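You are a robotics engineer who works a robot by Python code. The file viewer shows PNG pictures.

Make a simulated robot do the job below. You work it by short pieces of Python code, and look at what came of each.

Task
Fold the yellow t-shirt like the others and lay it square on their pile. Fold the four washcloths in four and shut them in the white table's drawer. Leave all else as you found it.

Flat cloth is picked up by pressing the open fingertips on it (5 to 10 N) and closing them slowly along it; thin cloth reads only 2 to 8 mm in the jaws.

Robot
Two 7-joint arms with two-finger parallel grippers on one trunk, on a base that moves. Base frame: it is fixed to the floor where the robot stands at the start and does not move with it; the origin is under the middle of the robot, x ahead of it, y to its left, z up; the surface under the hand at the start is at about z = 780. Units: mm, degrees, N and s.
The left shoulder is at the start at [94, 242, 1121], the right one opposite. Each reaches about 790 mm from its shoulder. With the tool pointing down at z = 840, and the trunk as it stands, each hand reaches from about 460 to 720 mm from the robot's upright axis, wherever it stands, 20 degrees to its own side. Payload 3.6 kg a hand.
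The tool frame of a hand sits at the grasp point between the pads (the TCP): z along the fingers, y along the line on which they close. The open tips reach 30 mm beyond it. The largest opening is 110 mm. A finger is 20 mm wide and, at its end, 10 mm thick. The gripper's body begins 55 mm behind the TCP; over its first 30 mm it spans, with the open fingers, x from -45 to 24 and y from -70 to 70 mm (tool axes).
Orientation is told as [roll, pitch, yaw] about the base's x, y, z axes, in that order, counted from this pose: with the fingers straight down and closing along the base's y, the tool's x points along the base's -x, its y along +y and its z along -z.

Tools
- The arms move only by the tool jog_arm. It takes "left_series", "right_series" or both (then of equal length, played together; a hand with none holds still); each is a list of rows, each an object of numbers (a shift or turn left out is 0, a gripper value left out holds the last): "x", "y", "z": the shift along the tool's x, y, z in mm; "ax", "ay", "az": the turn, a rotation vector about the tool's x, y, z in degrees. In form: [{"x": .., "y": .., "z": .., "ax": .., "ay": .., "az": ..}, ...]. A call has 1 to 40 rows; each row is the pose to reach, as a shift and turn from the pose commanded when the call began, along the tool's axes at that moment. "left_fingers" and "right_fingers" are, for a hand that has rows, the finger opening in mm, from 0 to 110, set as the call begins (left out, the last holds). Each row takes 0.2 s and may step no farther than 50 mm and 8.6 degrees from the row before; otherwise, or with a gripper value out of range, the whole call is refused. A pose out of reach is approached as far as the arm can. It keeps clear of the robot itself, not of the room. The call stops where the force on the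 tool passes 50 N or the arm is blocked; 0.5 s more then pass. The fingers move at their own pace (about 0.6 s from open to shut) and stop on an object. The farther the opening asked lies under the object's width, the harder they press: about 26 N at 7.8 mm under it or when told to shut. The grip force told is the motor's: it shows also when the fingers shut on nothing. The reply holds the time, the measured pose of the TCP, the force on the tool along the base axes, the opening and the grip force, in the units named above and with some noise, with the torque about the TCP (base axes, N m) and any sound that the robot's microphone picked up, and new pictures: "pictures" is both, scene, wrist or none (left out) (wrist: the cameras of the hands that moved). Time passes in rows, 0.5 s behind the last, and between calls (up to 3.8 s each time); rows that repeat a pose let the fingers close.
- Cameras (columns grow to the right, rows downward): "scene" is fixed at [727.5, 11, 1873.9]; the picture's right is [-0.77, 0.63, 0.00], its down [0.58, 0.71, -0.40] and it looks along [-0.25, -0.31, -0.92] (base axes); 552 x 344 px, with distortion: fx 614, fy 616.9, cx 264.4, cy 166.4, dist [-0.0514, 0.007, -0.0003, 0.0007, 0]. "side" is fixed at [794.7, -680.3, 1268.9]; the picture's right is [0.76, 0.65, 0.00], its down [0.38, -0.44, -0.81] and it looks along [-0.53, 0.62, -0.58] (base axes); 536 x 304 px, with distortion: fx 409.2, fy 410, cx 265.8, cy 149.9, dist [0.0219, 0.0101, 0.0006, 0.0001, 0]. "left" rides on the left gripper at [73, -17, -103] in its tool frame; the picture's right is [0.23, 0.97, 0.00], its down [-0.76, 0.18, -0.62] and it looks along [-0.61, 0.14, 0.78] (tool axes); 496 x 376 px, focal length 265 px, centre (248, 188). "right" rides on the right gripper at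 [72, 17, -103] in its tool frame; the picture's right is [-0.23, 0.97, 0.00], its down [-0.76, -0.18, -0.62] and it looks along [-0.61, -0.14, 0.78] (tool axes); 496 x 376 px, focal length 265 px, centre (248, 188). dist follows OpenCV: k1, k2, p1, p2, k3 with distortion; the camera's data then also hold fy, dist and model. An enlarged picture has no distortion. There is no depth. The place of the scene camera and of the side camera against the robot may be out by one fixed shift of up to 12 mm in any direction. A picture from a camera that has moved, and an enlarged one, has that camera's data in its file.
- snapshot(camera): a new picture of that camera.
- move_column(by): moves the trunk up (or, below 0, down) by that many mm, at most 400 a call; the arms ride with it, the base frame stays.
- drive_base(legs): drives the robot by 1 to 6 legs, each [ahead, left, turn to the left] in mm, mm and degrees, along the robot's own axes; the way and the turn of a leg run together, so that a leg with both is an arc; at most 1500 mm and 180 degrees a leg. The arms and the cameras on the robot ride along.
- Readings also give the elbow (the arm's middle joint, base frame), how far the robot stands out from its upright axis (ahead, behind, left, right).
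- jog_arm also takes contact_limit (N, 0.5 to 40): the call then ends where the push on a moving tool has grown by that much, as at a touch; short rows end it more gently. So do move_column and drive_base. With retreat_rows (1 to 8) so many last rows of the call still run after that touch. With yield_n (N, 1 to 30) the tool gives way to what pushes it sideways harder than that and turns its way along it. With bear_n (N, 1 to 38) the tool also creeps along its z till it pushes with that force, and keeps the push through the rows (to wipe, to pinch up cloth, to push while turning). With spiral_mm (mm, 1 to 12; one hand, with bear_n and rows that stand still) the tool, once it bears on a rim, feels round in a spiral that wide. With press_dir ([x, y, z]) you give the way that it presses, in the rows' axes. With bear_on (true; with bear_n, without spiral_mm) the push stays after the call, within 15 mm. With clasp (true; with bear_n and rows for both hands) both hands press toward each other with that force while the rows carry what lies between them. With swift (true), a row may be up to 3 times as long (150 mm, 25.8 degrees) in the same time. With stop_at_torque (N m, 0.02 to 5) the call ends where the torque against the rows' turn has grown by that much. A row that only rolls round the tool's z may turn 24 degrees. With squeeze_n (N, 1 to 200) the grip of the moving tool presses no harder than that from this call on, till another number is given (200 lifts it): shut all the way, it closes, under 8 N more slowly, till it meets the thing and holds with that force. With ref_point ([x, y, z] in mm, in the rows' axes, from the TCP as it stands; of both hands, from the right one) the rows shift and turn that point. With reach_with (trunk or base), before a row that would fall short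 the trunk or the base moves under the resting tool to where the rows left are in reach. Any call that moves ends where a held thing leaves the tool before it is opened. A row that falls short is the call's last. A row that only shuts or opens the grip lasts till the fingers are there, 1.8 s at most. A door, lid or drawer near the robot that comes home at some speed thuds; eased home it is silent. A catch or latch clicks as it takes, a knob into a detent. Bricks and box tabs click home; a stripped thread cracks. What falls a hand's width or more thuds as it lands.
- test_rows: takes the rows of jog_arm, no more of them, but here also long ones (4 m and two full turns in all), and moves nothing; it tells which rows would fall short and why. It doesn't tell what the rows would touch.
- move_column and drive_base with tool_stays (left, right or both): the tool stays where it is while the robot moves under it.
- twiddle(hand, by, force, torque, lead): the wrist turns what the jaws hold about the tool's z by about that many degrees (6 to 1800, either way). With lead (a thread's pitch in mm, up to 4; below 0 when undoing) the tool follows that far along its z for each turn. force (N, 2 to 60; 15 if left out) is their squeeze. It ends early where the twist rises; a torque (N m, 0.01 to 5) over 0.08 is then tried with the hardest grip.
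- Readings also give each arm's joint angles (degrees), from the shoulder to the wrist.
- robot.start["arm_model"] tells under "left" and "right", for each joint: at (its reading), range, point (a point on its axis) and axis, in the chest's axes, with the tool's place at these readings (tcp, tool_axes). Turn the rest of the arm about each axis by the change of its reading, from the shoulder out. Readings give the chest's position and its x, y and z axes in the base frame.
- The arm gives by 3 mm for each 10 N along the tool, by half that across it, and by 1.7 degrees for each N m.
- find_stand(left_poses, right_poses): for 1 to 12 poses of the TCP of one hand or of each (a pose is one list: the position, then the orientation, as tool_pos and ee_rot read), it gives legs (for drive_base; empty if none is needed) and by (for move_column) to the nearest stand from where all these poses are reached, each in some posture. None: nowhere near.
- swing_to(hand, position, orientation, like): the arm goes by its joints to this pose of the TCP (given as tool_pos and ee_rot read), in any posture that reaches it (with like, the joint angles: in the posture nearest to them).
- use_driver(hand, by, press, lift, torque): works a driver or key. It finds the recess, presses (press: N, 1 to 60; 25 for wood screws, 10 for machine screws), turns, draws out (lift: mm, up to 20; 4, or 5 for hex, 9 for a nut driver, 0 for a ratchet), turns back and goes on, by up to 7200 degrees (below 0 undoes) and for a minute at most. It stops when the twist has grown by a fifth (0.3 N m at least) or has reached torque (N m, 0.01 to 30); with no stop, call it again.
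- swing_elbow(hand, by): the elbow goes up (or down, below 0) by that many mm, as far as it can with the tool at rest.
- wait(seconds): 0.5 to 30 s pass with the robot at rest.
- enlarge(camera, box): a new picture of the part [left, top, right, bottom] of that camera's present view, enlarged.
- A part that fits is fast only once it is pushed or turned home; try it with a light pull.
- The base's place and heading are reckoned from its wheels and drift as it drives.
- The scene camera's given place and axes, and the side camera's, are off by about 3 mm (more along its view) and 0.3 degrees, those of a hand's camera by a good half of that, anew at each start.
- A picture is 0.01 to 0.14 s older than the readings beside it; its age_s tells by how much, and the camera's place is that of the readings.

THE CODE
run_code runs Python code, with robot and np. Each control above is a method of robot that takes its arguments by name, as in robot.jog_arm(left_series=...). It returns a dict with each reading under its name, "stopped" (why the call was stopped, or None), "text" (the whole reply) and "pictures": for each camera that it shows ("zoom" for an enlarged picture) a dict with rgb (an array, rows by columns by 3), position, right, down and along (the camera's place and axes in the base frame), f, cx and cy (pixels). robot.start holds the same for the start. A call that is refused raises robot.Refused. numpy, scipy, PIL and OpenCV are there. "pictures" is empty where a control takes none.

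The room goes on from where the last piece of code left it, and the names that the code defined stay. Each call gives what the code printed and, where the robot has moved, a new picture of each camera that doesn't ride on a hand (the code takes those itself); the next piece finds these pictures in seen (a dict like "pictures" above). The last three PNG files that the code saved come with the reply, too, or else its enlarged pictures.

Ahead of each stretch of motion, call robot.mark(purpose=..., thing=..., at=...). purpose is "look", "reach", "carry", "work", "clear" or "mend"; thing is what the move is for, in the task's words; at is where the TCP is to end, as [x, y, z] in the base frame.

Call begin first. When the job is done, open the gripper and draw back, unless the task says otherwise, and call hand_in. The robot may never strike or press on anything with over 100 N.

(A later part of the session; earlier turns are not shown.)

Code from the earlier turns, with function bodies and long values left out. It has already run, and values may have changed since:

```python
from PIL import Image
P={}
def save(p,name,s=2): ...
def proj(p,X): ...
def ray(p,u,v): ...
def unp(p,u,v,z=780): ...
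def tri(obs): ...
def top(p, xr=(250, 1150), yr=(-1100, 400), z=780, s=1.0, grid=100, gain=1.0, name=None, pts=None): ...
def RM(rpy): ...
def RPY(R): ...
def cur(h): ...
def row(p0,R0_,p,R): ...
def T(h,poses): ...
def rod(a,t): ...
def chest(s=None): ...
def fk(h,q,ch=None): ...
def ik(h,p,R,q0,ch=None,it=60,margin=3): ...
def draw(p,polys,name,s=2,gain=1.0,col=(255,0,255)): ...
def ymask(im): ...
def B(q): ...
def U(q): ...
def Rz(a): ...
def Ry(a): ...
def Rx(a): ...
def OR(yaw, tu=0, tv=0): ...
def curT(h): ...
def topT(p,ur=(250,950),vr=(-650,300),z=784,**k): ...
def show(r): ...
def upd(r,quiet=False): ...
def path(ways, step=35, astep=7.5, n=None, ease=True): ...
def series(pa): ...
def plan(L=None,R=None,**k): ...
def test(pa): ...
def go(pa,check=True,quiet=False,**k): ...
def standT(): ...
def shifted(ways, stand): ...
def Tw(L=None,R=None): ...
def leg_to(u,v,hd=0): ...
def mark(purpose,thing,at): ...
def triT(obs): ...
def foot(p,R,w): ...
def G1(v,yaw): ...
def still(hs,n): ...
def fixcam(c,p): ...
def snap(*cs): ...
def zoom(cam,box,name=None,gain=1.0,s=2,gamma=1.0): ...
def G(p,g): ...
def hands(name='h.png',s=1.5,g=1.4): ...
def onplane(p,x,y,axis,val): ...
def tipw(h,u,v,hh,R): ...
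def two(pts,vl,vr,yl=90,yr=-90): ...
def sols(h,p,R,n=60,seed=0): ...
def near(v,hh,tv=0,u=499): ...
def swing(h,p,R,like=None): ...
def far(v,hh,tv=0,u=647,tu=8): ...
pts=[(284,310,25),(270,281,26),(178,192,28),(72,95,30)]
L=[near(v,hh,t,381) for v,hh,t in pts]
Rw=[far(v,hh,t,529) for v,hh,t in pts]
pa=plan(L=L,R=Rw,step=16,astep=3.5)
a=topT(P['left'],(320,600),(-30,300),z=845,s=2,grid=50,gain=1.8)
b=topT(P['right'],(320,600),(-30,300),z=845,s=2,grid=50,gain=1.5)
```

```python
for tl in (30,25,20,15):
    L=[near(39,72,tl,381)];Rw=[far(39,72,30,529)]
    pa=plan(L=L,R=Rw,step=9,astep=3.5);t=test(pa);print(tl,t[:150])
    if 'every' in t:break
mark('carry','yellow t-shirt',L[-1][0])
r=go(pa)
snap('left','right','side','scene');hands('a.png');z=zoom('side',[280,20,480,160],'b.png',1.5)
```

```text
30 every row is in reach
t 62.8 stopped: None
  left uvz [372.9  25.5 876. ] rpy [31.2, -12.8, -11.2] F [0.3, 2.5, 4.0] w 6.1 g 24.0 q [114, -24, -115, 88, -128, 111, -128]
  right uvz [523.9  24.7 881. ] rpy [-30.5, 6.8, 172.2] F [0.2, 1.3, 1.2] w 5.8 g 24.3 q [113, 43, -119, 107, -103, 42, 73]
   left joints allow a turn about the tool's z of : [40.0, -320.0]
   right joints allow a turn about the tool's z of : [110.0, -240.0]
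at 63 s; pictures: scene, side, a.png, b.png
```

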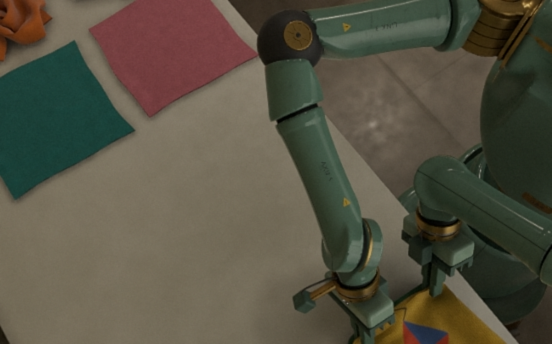

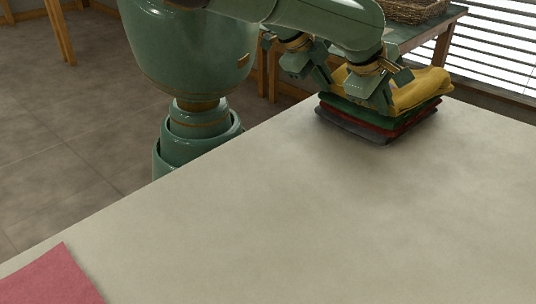

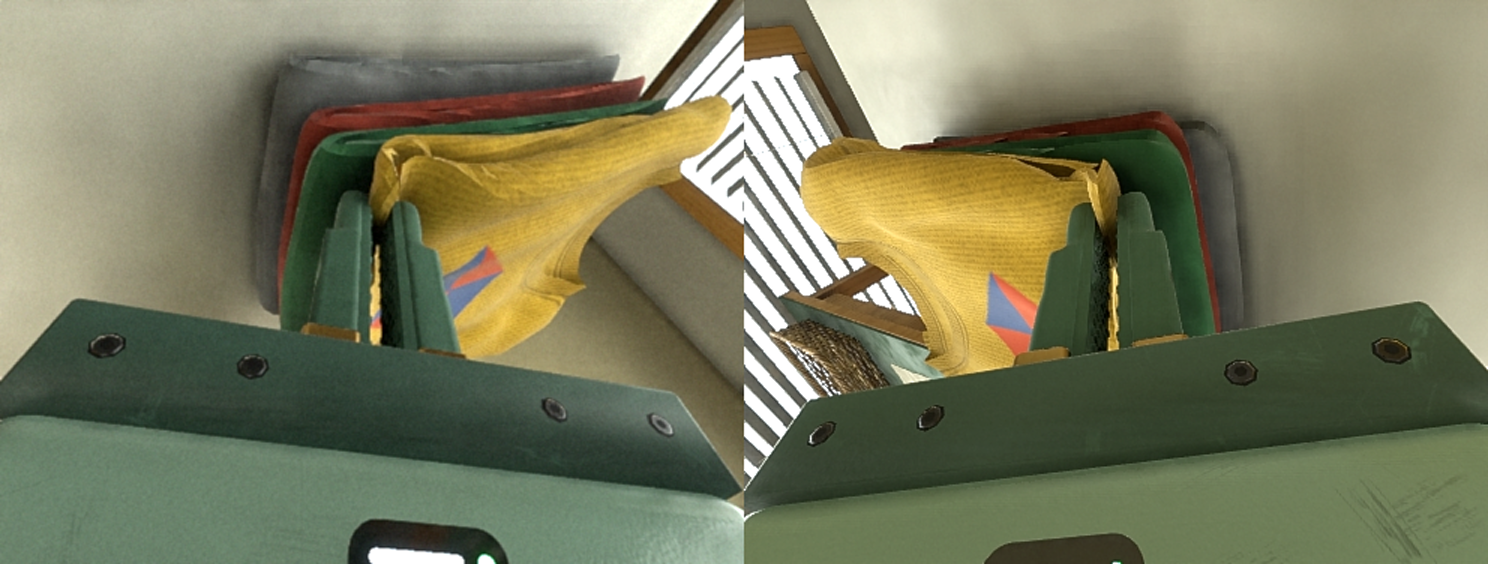

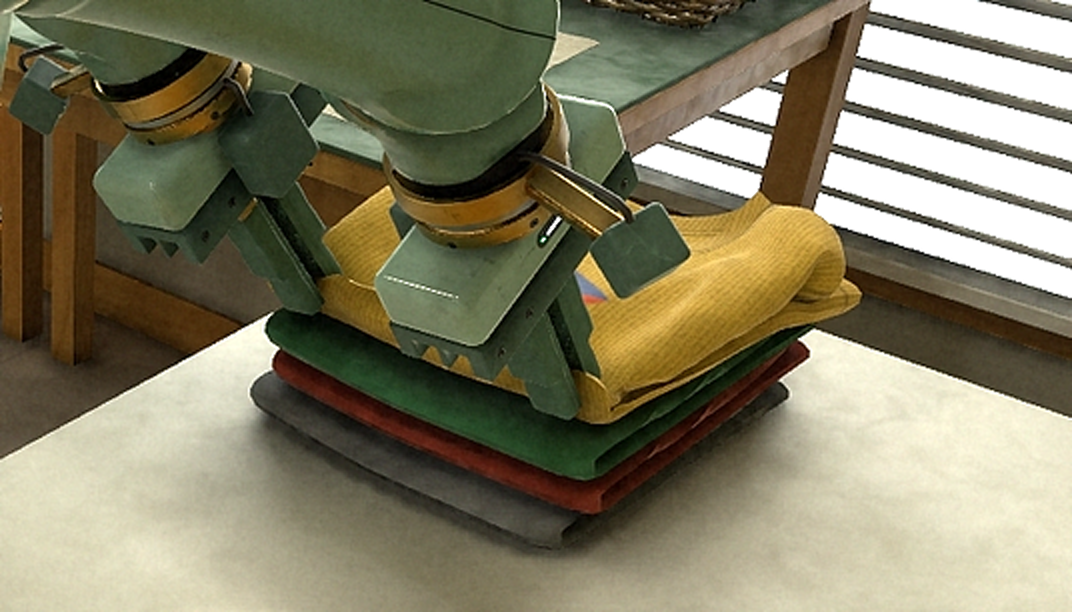

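```python
zr=zoom('right',[20,50,180,170],'a.png',1.4)
zl=zoom('left',[340,30,496,150],'c.png',1.6)
for uu in (550,560):
    print(uu,'hem corner',onplane(z,858/2,297/2,0,uu),'green corner',onplane(z,815/2,320/2,0,uu),'red',onplane(z,808/2,348/2,0,uu),'shoulder',onplane(z,843/2,250/2,0,uu),'fold',onplane(z,608/2,410/2,0,uu),'green fold',onplane(z,598/2,468/2,0,uu))
save(G(z,1.5),'b.png')
```

```text
550 hem corner [550.  318.2 806.1] green corner [550.  260.2 813.9] red [550.  261.7 796.6] shoulder [550.  272.5 850.2] fold [550.   29.6 857.2] green fold [550.   32.2 825.7]
560 hem corner [560.  285.8 821.6] green corner [560.  229.8 829.2] red [560.  231.2 812.4] shoulder [560.  241.6 864.3] fold [560.   7. 871.] green fold [560.    9.5 840.6]
at 63 s; pictures: a.png, c.png, b.png
```

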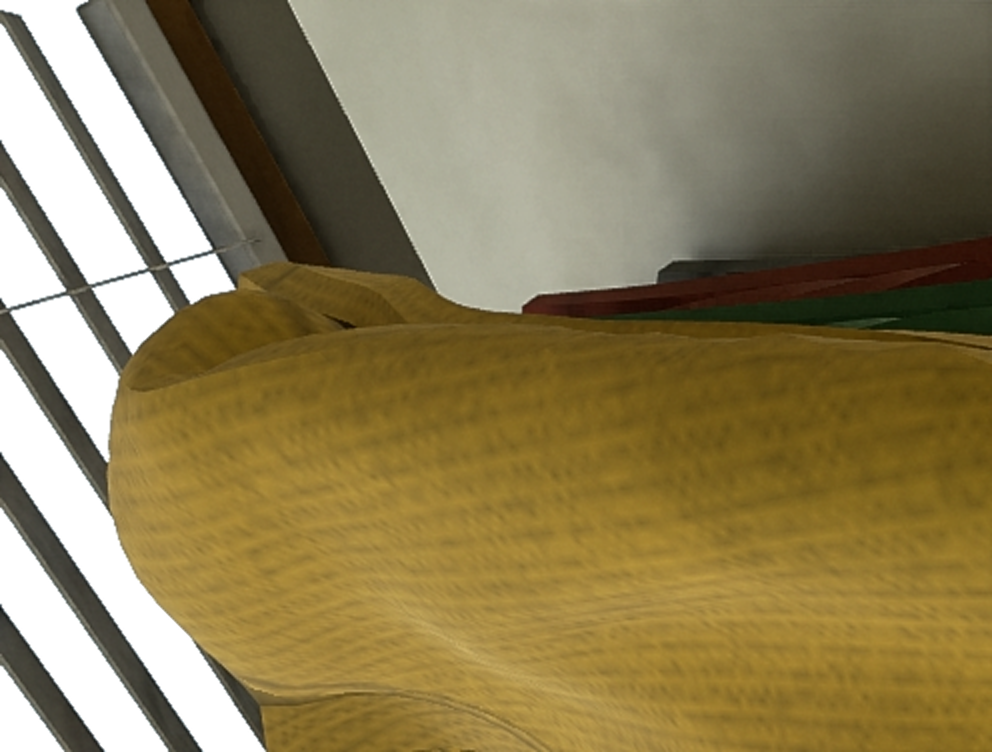

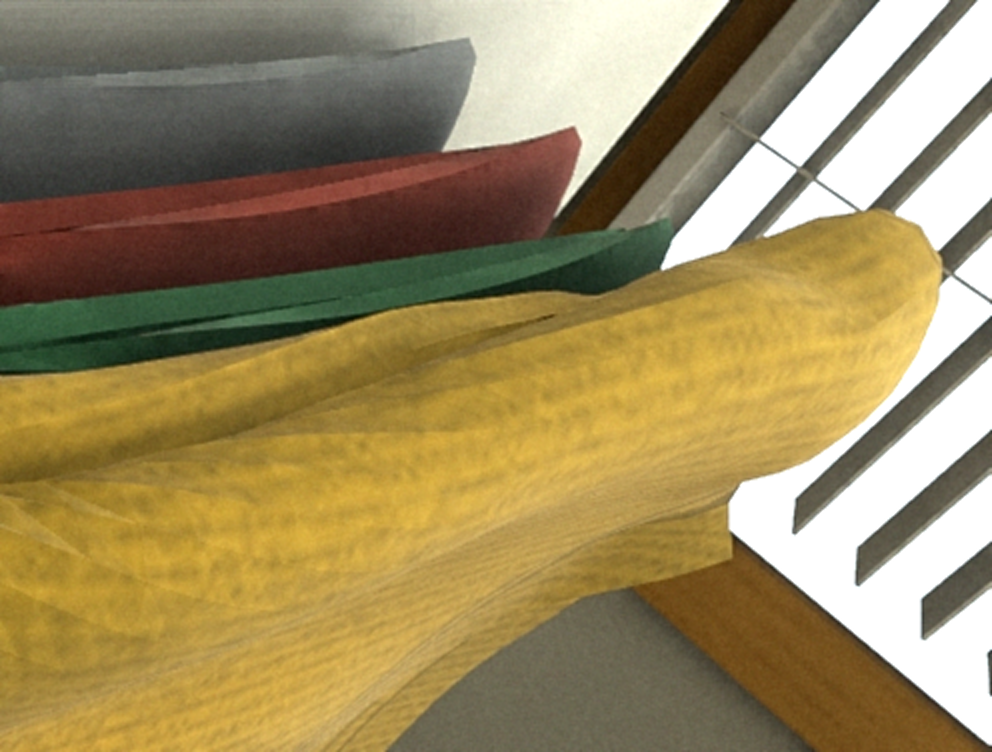

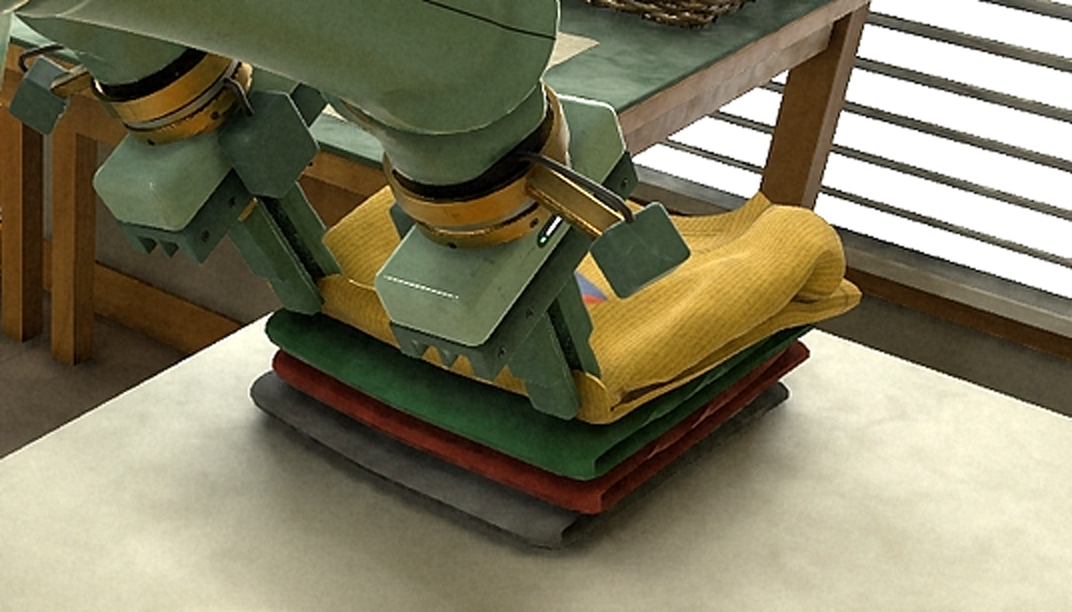

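```python
pl,Rl=curT('left');pr,Rr_=curT('right')
L=[(pl+[0,-2,5],Rl),(pl+[-2,-10,35],OR(0,15,22)),([385,30,975],OR(15,8,5))]
Rw=[(pr+[0,-2,5],Rr_),(pr+[0,-12,35],OR(180,8,22)),([530,-70,975],OR(195,5,5))]
pa=plan(L=L,R=Rw,step=25)
for h in pa: pa[h]=[(curT(h)[0]+[0,-1,3],curT(h)[1])]+pa[h]
print(test(pa))
mark('clear','yellow t-shirt',L[-1][0])
r=go(pa,left_fingers=22,right_fingers=22)
snap('left','right','side','scene');hands('a.png');z=zoom('side',[280,20,480,160],'b.png',1.5)
a=topT(P['left'],(320,600),(-30,300),z=860,s=2,grid=50,gain=1.6)
b=topT(P['right'],(320,600),(-30,300),z=860,s=2,grid=50,gain=1.3)
Image.fromarray(np.hstack([a,b])).save('c.png')
```

```text
every row is in reach
t 65.5 stopped: None
  left uvz [385.6  29.3 974.4] rpy [2.8, -8.9, 11.1] F [-0.1, -0.2, 0.0] w 22.0 g 0.0 q [113, -4, -93, 96, -123, 108, -118]
  right uvz [531.  -70.3 975. ] rpy [-3.5, 5.7, -169.0] F [0.1, 0.2, -0.2] w 22.0 g 0.0 q [136, 42, -128, 105, -93, 77, 33]
   left joints allow a turn about the tool's z of : [60.0, -310.0]
   right joints allow a turn about the tool's z of : [140.0, -200.0]
at 65 s; pictures: scene, side, a.png, b.png, c.png
```

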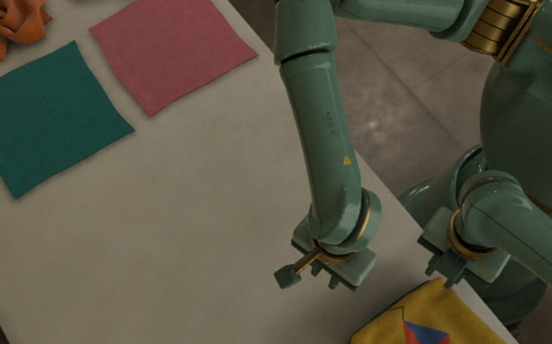

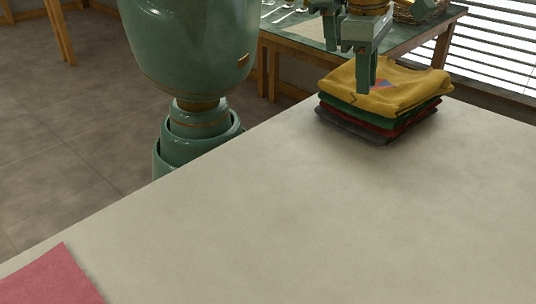

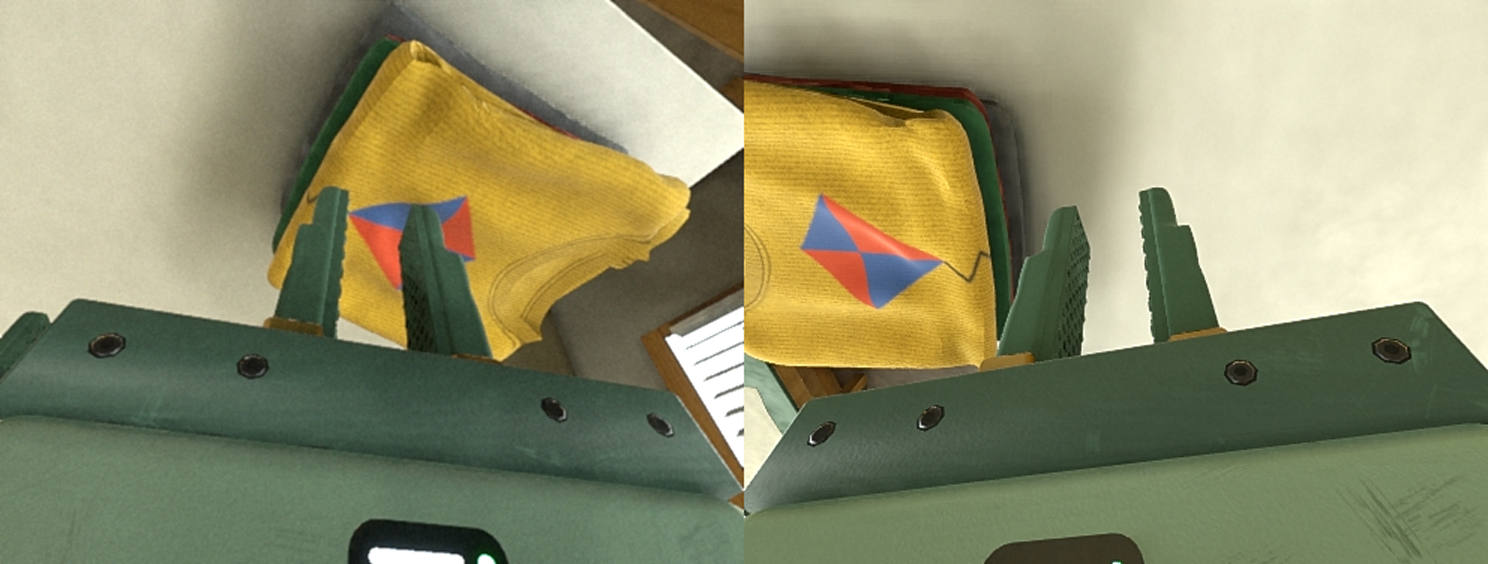

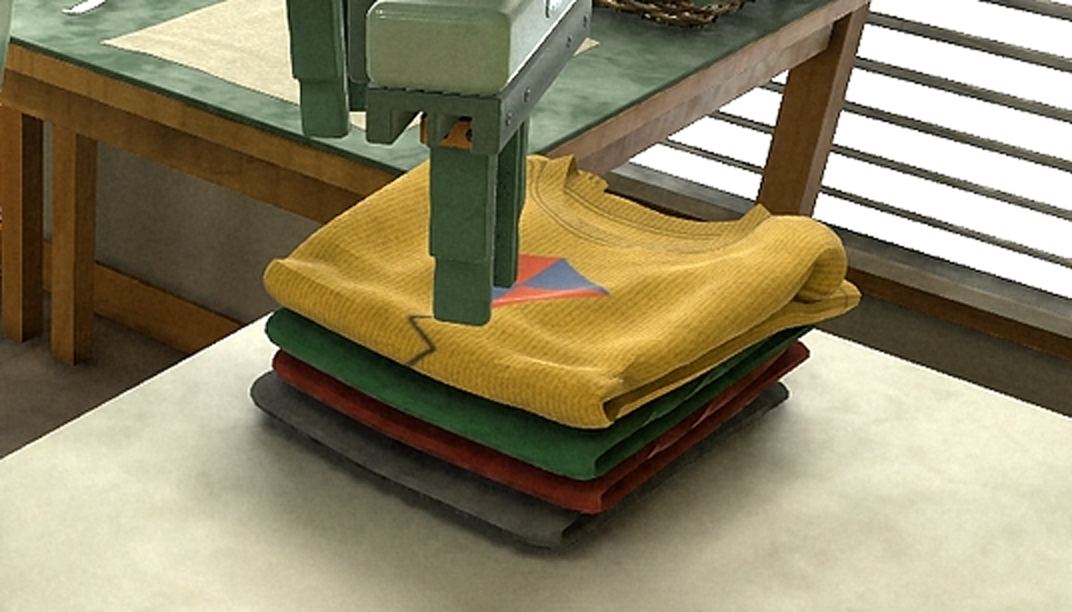

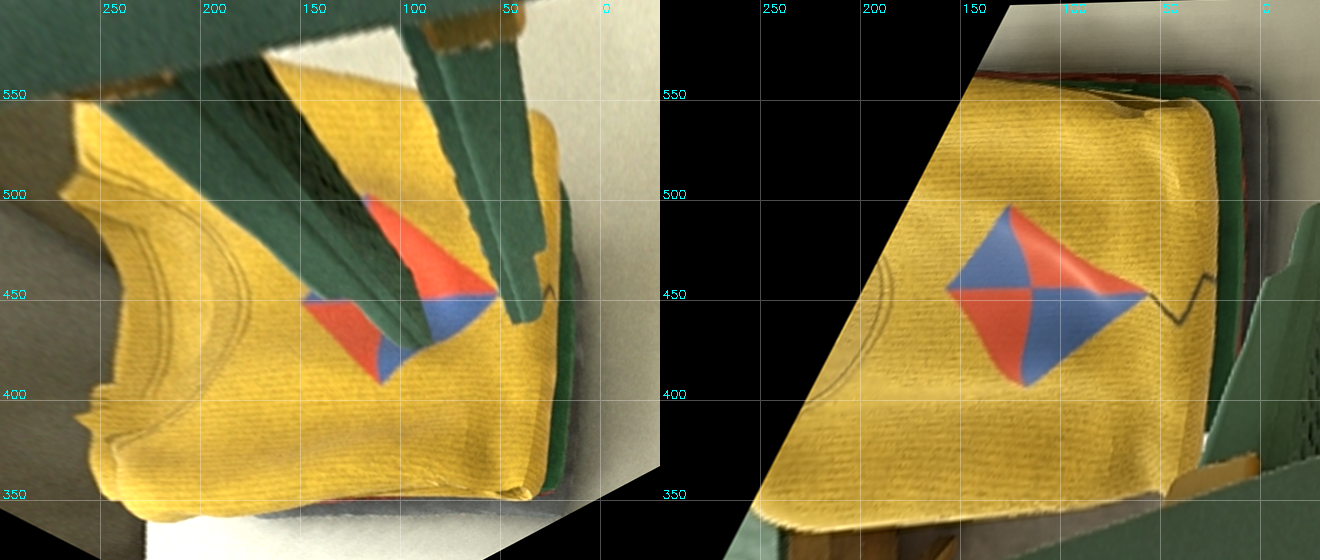

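```python
snap('scene')
topT(P['scene'],(280,930),(-1000,-480),z=782,s=1.5,grid=50,gain=1.7,name='a.png')
def pair(pts,vl,vr,lean=0,yl=90,yr=-90):
    return ([tipw('left',u,vl,hh,OR(yl,t,-lean)) for u,hh,t in pts],[tipw('right',u,vr,hh,OR(yr,t,lean)) for u,hh,t in pts])
for st in [(80,-675,0),(95,-675,0),(110,-675,0)]:
  for lean in (0,15):
    L,Rw=pair([(452,120,0),(452,0,0),(440,70,0),(365,140,-15),(465,15,-30),(500,90,-20),(753,60,0),(753,0,0),(740,70,0),(520,140,-15),(620,15,-30),(640,80,-20)],-561,-789,lean)
    print(st,lean,Tw(shifted(L,st),shifted(Rw,st))[:330])
```

```text
(80, -675, 0) 0 every row is in reach
(80, -675, 0) 15 every row is in reach
(95, -675, 0) 0 every row is in reach
(95, -675, 0) 15 every row is in reach
(110, -675, 0) 0 every row is in reach
(110, -675, 0) 15 left hand would fall short: row 4 (row 4: joint 4 at its end (1 is at the shoulder); short by 62.0 mm and 10.0 degrees; another posture of the arm reaches the last pose; with reach_with the robot looks for a place from which the rows are in reach)
right hand would fall short: row 4 (row 4: joint 4 at its end (1 is at the shoulde
at 65 s; pictures: scene, side, a.png
```

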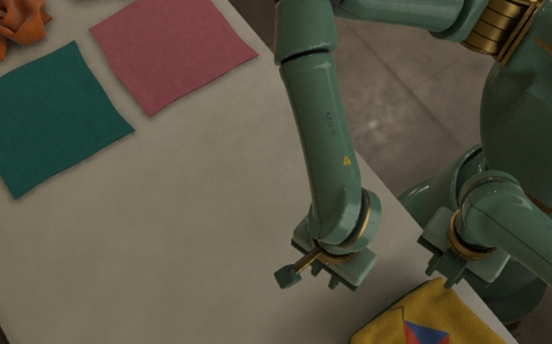

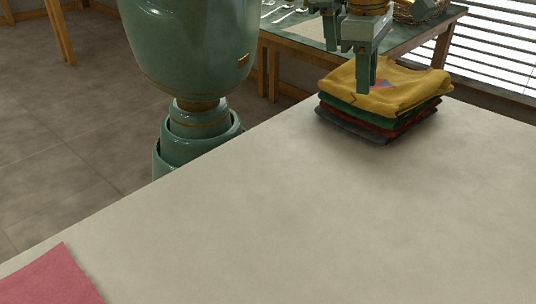

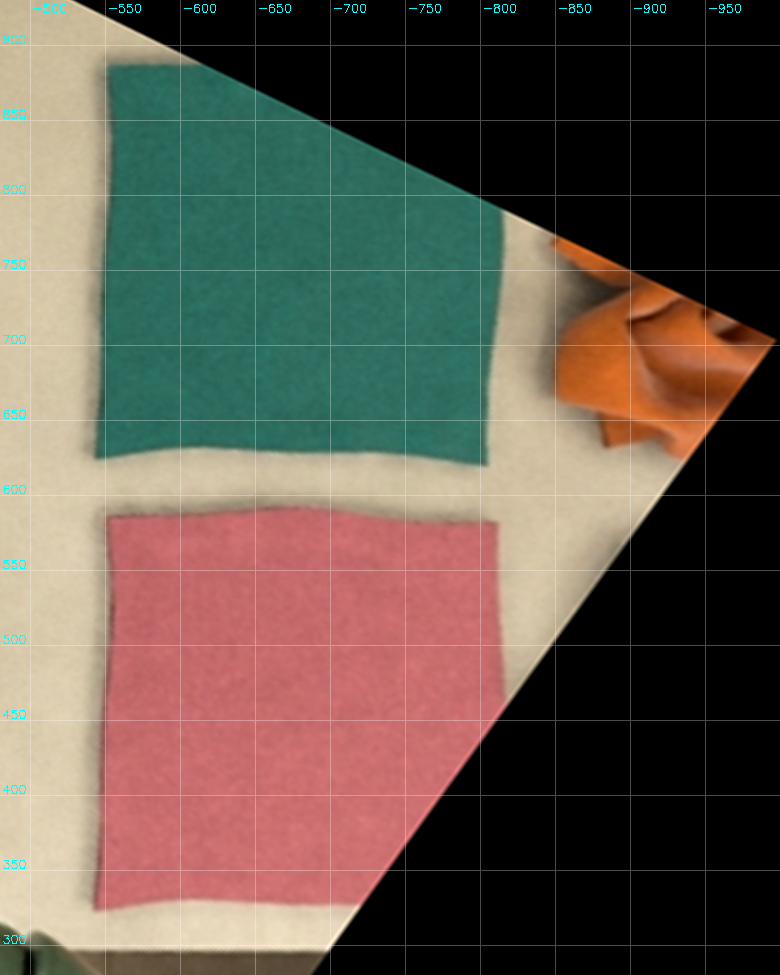

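```python
lg=leg_to(86,-680,0);print(lg)
mark('reach','pink washcloth',[454,-566,812])
r=upd(robot.drive_base(legs=[lg]));print(standT())
snap('left','right','side','scene');hands('a.png')
a=topT(P['left'],(280,930),(-1120,-480),z=782,s=1.1,grid=50,gain=1.5)
b=topT(P['right'],(280,930),(-1120,-480),z=782,s=1.1,grid=50,gain=1.3)
Image.fromarray(np.hstack([a,b])).save('c.png')
```

```text
[22.24147314989076, -686.9522685950561, -17.05]
t 69.7 stopped: None
  left uvz [ 509.9 -773.4  973.7] rpy [2.9, -8.8, -5.4] F [0.0, -0.1, 0.2] w 22.0 g 0.1 q [113, -4, -93, 96, -123, 108, -118]
  right uvz [ 621.2 -910.4  974.9] rpy [-3.6, 5.7, 174.5] F [-0.1, -0.2, -0.3] w 22.0 g 0.1 q [136, 42, -128, 105, -93, 77, 33]
(array([  97.11077469, -691.61405237,    0.        ]), np.float64(0.6499999999999999))
at 70 s; pictures: scene, side, a.png, c.png
```

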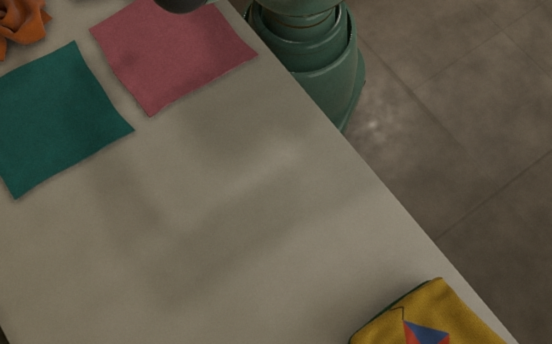

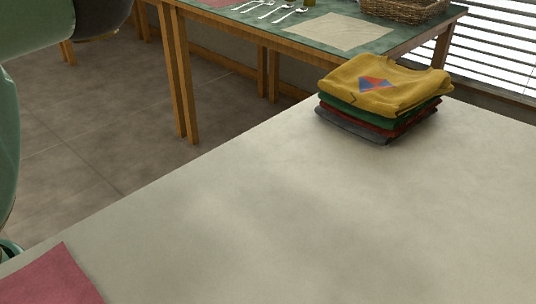

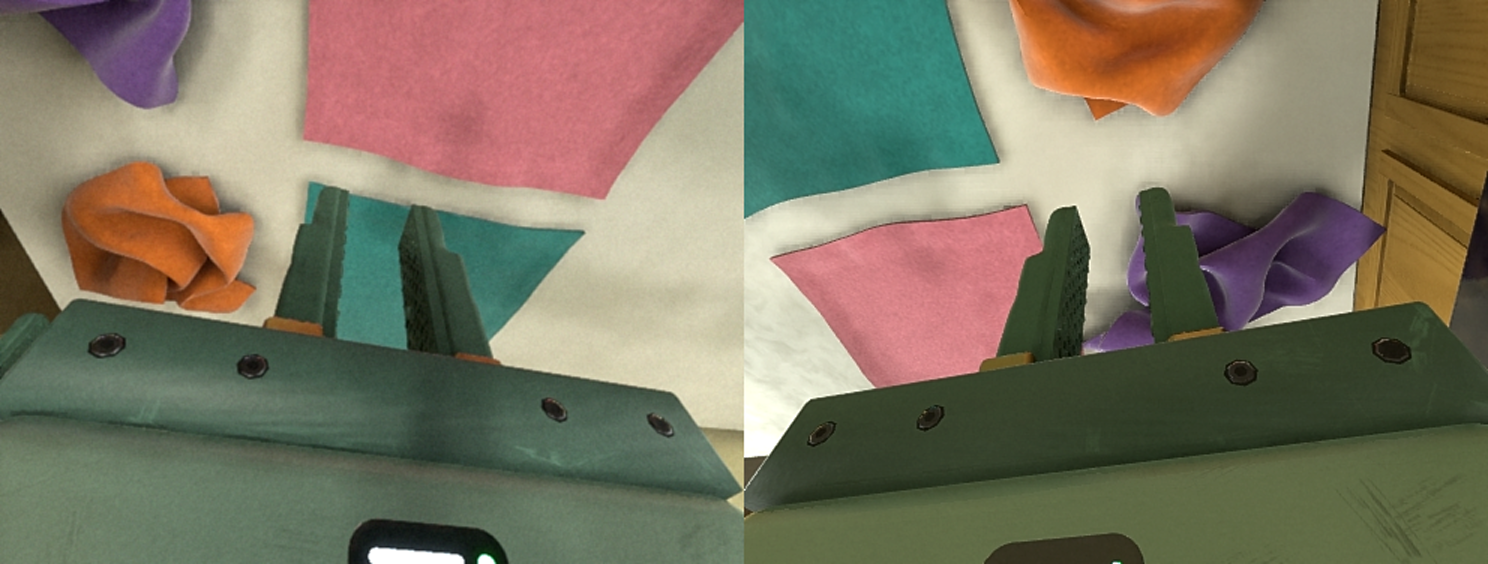

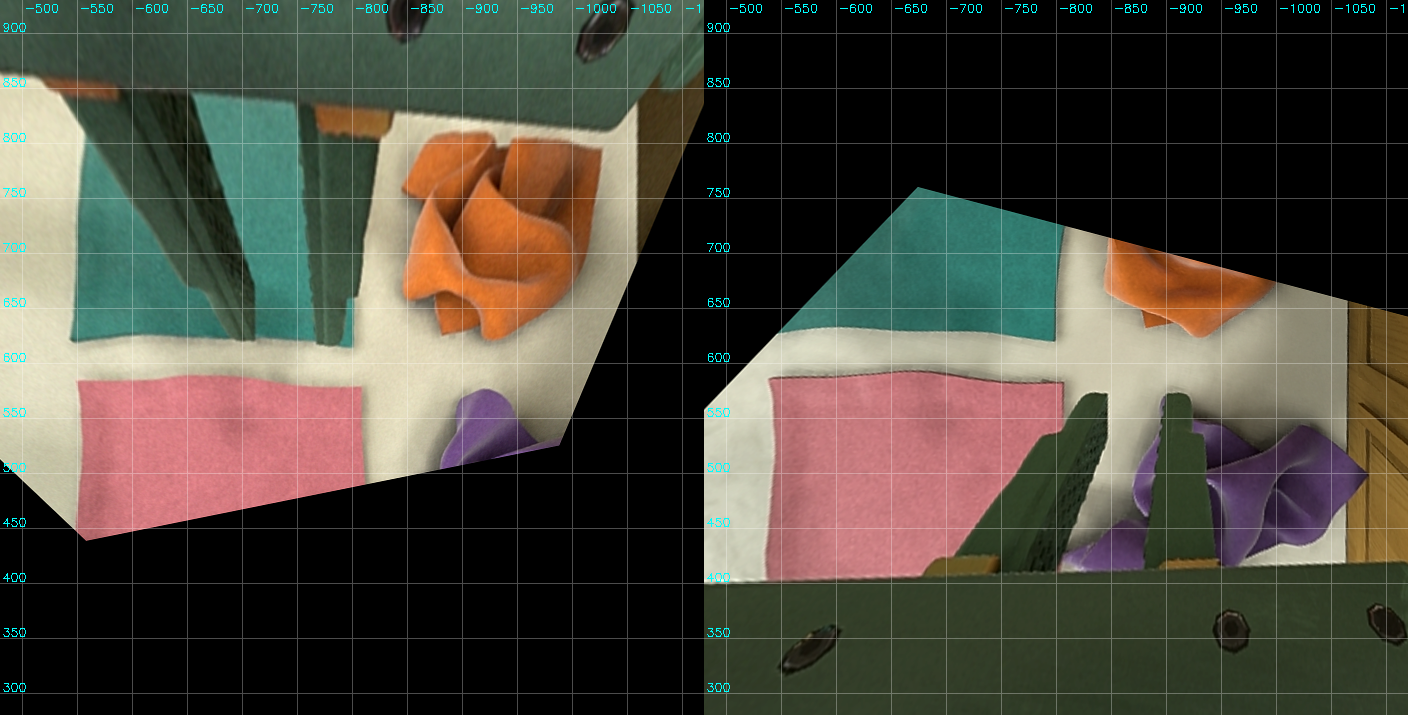

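```python
V={}
V['L3']=P['left'];V['R3']=P['right']
V['oL3']=zoom('left',[30,95,185,215],'a.png',1.4)
V['pR3']=zoom('right',[220,115,440,245],'b.png',1.8)
L=[([480,-660,945],OR(45,4)),tipw('left',454,-564,60,OR(90))]
Rw=[([540,-850,945],OR(225,2)),tipw('right',450,-790,60,OR(-90))]
pa=plan(L=L,R=Rw,step=40)
mark('reach','pink washcloth',L[-1][0])
r=go(pa,left_fingers=45,right_fingers=45)
snap('left','right')
a=topT(P['left'],(300,620),(-700,-480),z=781,s=2,grid=50,gain=1.4,pts=foot([454,-564,810],OR(90),45))
b=topT(P['right'],(300,620),(-1000,-660),z=783,s=2,grid=50,gain=1.4,pts=foot([450,-790,810],OR(90),45))
Image.fromarray(np.hstack([a,b])).save('c.png')
```

```text
t 73.7 stopped: None
  left uvz [ 453.3 -563.2  868.2] rpy [0.0, 0.0, 86.2] F [-0.2, -0.1, 0.3] w 45.0 g 0.1 q [86, 38, -87, 132, -142, 114, -35]
  right uvz [ 449.3 -790.   872.4] rpy [-0.2, -0.1, -93.3] F [0.2, 0.2, -0.1] w 45.0 g 0.1 q [126, 23, -127, 132, -108, 65, -6]
   left joints allow a turn about the tool's z of : [160.0, -220.0]
   right joints allow a turn about the tool's z of : [220.0, -170.0]
at 74 s; pictures: scene, side, a.png, b.png, c.png
```

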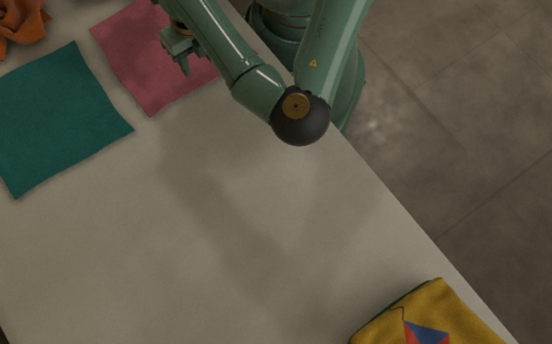

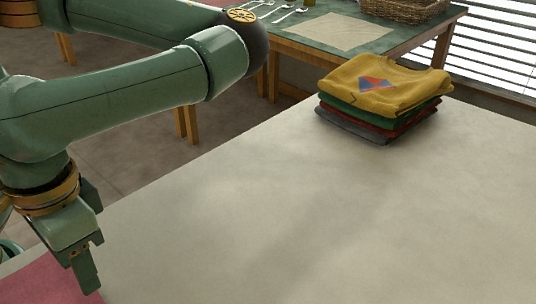

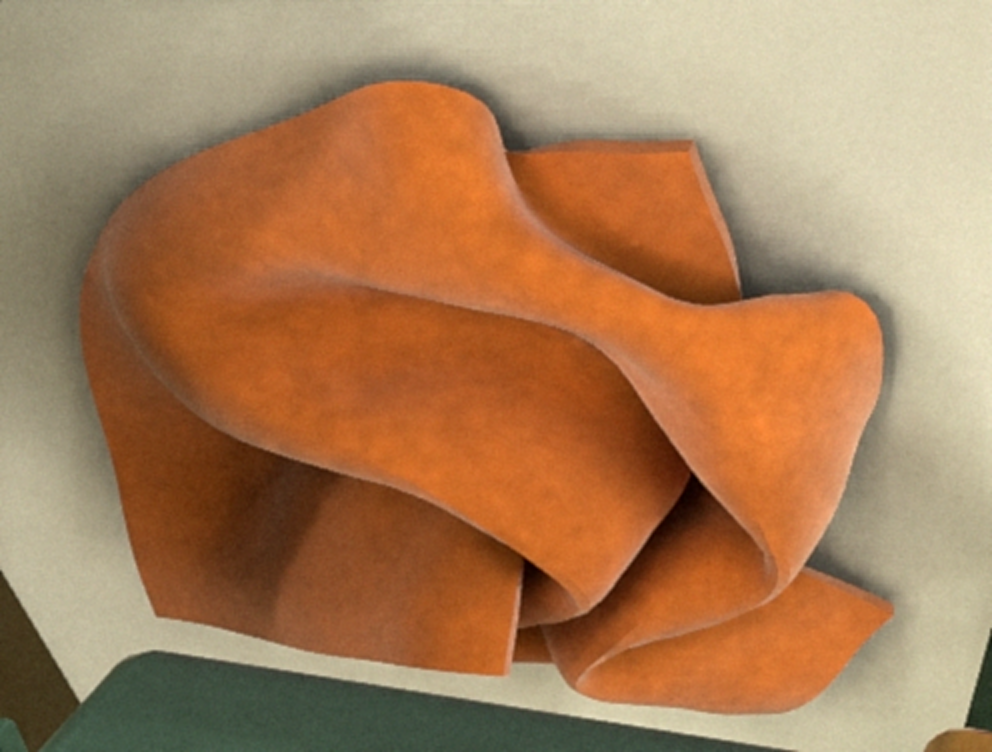

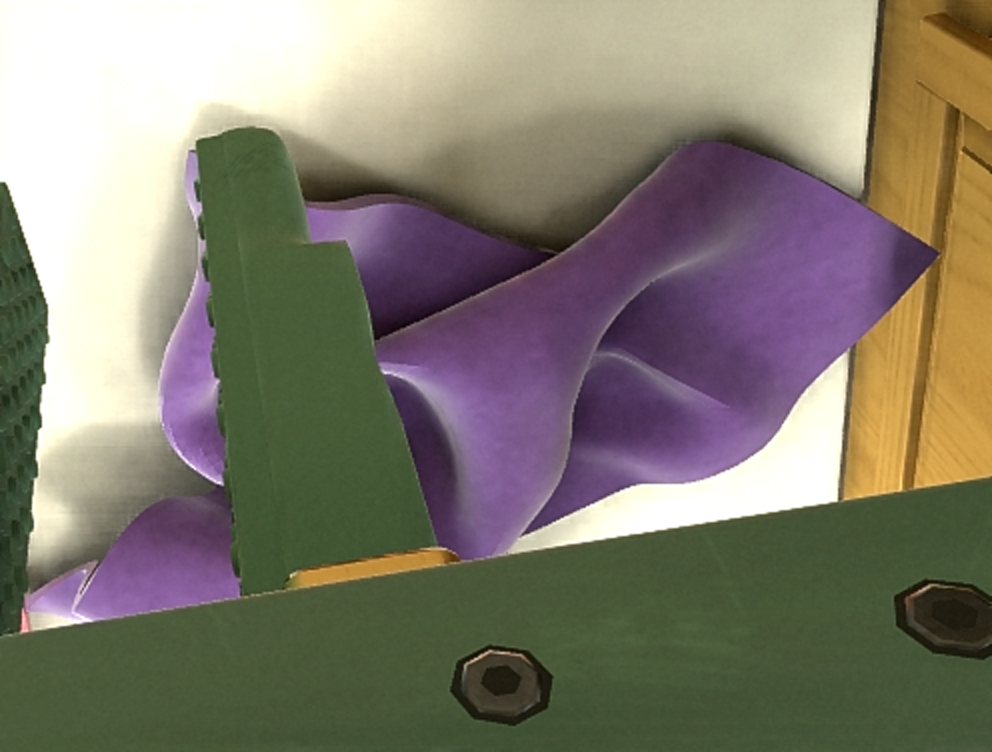

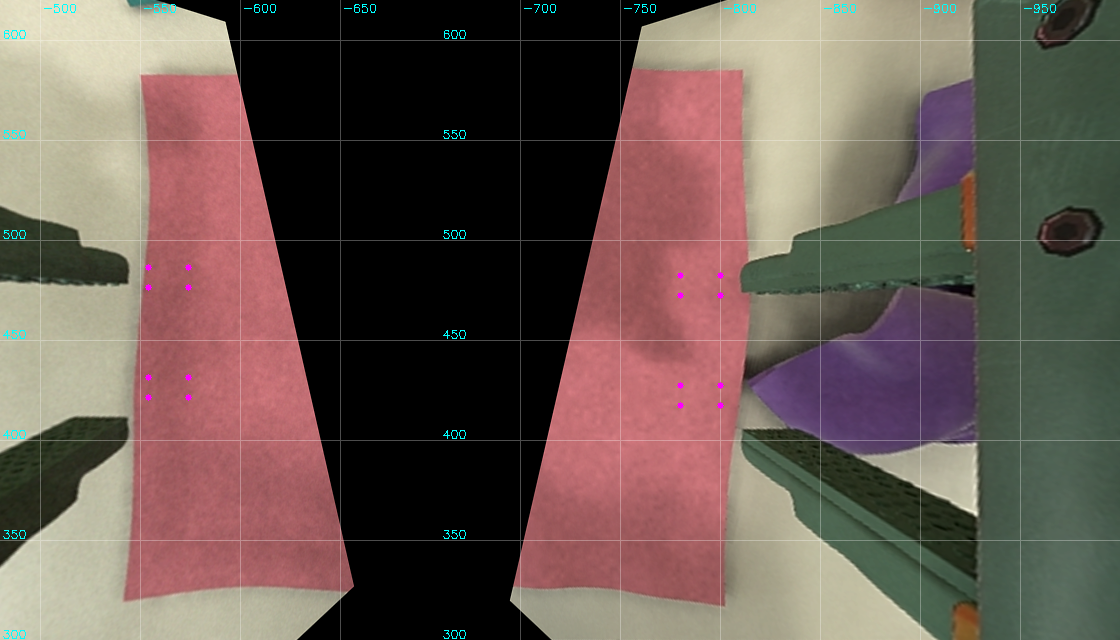

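```python
def pinch(hs,n=7,rows=4):
    r=upd(robot.jog_arm(**still(hs,rows),bear_n=n),True)
    for k in range(2):
        if all(r[h+'_contact_force'][2]>n*.62 for h in hs):break
        r=upd(robot.jog_arm(**still(hs,3),bear_n=n),True)
    print('pressed',[(h,U(r[h+'_tool_pos']).round(1).tolist(),r[h+'_contact_force']) for h in hs])
    if not all(r[h+'_contact_force'][2]>n*.55 for h in hs): raise RuntimeError('no press')
    return upd(robot.jog_arm(**still(hs,5),bear_n=n,squeeze_n=20,**{h+'_fingers':0 for h in hs}))
L=[tipw('left',453,-566,4,OR(90))];Rw=[tipw('right',453,-793,4,OR(-90))]
mark('reach','pink washcloth',L[-1][0])
go(plan(L=L,R=Rw,step=22),quiet=True)
mark('work','pink washcloth',L[-1][0])
r=pinch(['left','right'])
snap('left','right');hands('a.png')
```

```text
pressed [('left', [453.7, -566.6, 811.5], [-0.1, 1.1, 6.2]), ('right', [453.4, -792.7, 813.1], [-0.4, -1.2, 7.3])]
t 78.4 stopped: None
  left uvz [ 453.6 -567.2  811.1] rpy [-0.1, -0.1, 86.5] F [1.7, -0.3, 6.6] w 4.3 g 25.7 q [79, 37, -92, 128, -148, 108, -34]
  right uvz [ 452.8 -792.4  813. ] rpy [0.2, 0.2, -93.9] F [-0.5, -0.9, 7.8] w 4.3 g 26.4 q [118, 20, -133, 128, -117, 60, 1]
   left_mean force : [1.31, -0.24, 6.74]
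   right_mean force : [-0.74, -0.61, 7.29]
   left joints allow a turn about the tool's z of : [180.0, -220.0]
   right joints allow a turn about the tool's z of : [210.0, -180.0]
at 78 s; pictures: scene, side, a.png
```

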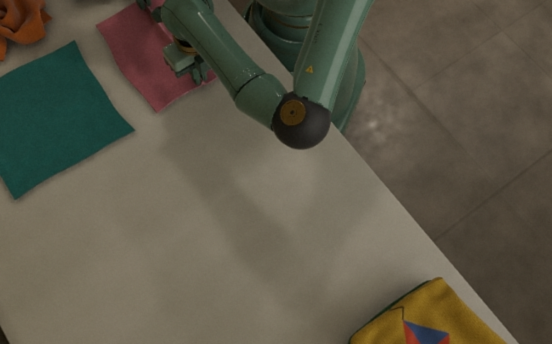

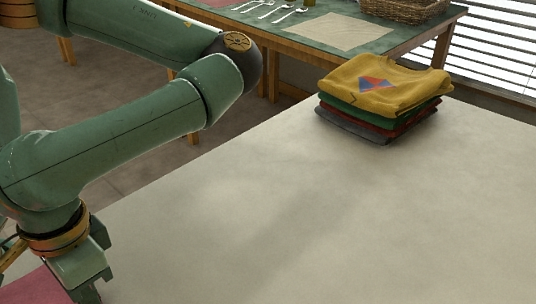

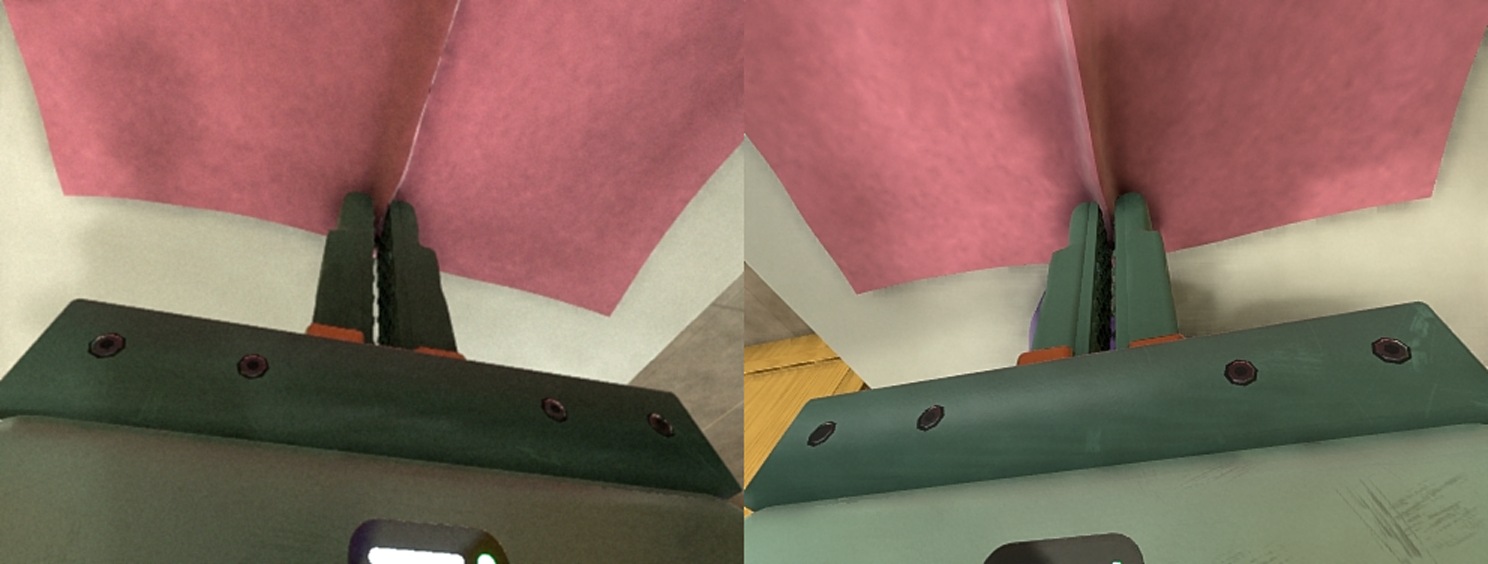

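```python
ZT={'left':780,'right':782.5}
L=[tipw('left',450,-562,50,OR(90,-3)),tipw('left',365,-522,128,OR(90,-22))]
Rw=[tipw('right',449.5,-787.5,50,OR(-90,-3)),tipw('right',365,-748,128,OR(-90,-22))]
pa=plan(L=L,R=Rw,step=18,astep=4)
L2,R2=pair([(420,70,-28),(468,12,-30),(500,80,-20)],-522,-748)
print(Tw(L+L2,Rw+R2))
mark('work','pink washcloth',L[-1][0])
r=go(pa,squeeze_n=200)
snap('left','right','side');hands('a.png');z=zoom('side',[0,180,140,304],'b.png',1.5)
```

```text
every row is in reach
t 81.1 stopped: None
  left uvz [ 376.2 -521.8  933.6] rpy [21.9, -0.1, 86.6] F [0.0, -0.5, -0.1] w 4.3 g 26.1 q [88, 47, -77, 138, -115, 122, -39]
  right uvz [ 377.2 -748.2  936.6] rpy [-22.0, -0.4, -93.4] F [0.3, 1.0, -0.3] w 4.3 g 25.6 q [125, 20, -113, 128, -78, 75, -19]
   left joints allow a turn about the tool's z of : [130.0, -230.0]
   right joints allow a turn about the tool's z of : [240.0, -150.0]
at 82 s; pictures: scene, side, a.png, b.png
```

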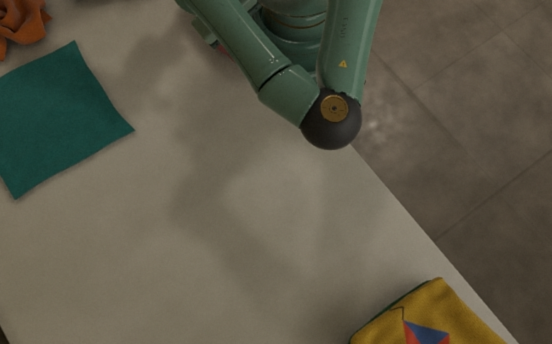

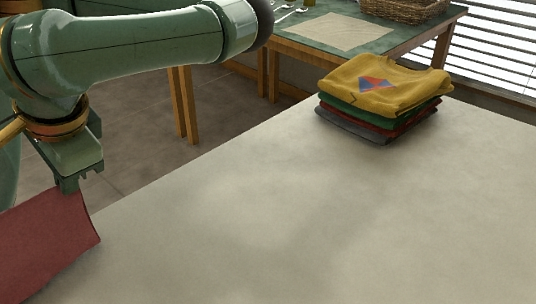

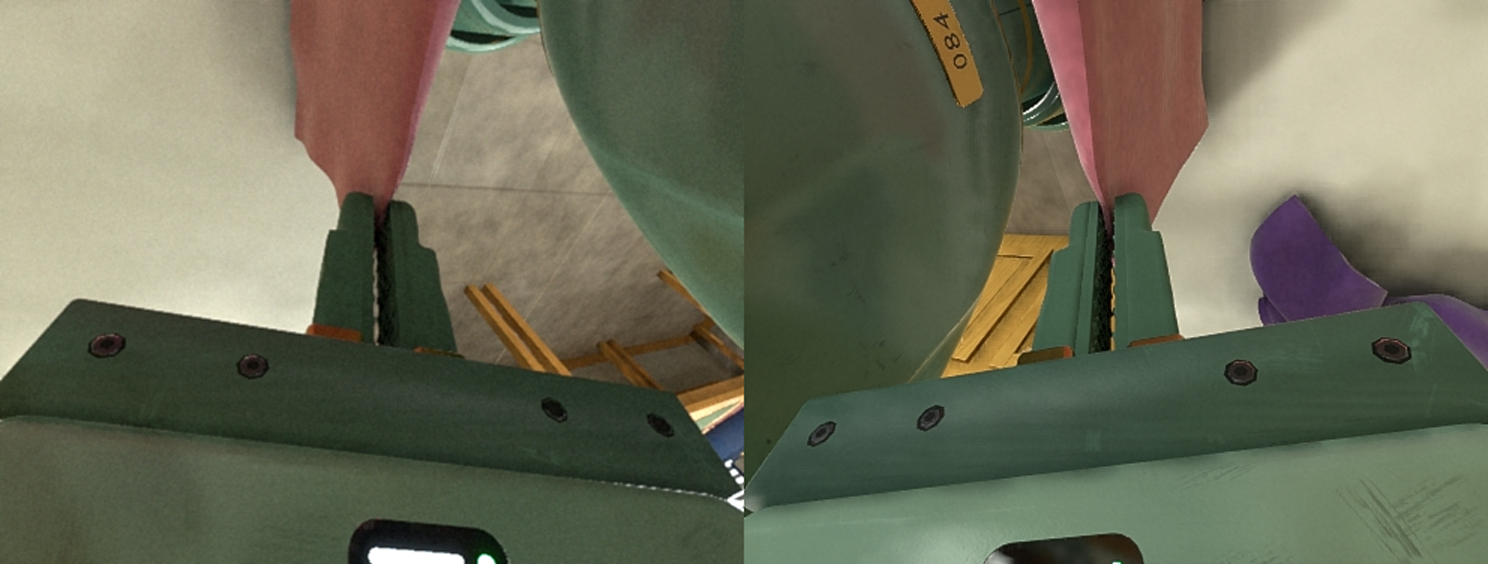

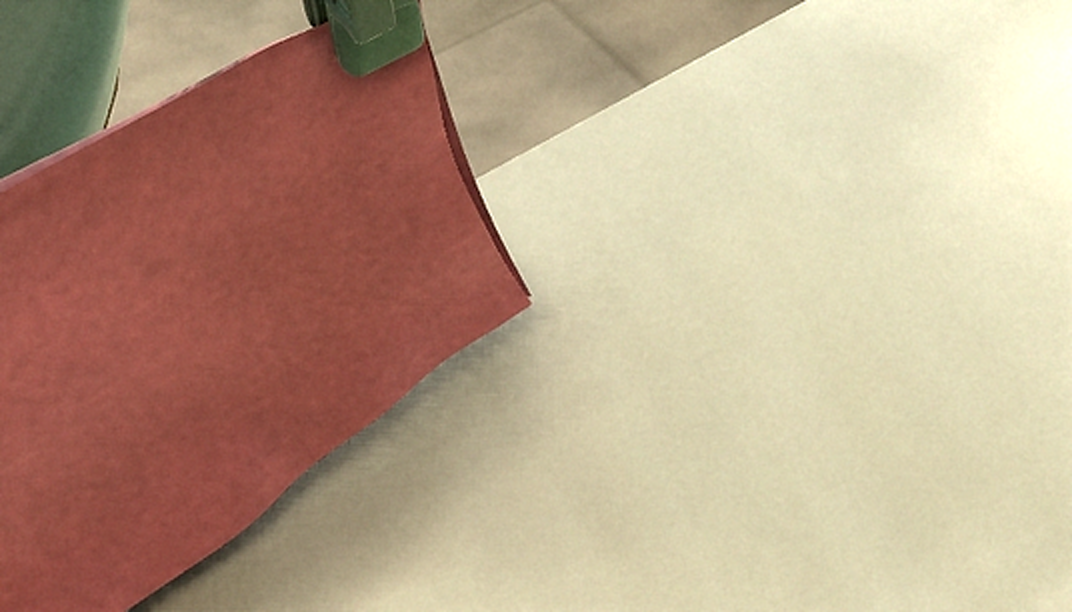

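```python
snap('left','right','side');hands('a.png');z=zoom('side',[0,180,140,304],'b.png',1.5)
print(triT([(z,531/2,300/2),(P['left'],296/1.5,137/1.5)]))
print(U(unp(z,180/2,575/2,780)))
```

```text
(array([ 364.3, -503.1,  784.1]), array([0.7, 0.7]))
[ 383.17427101 -617.53436846  780.        ]
at 83 s; pictures: a.png, b.png
```

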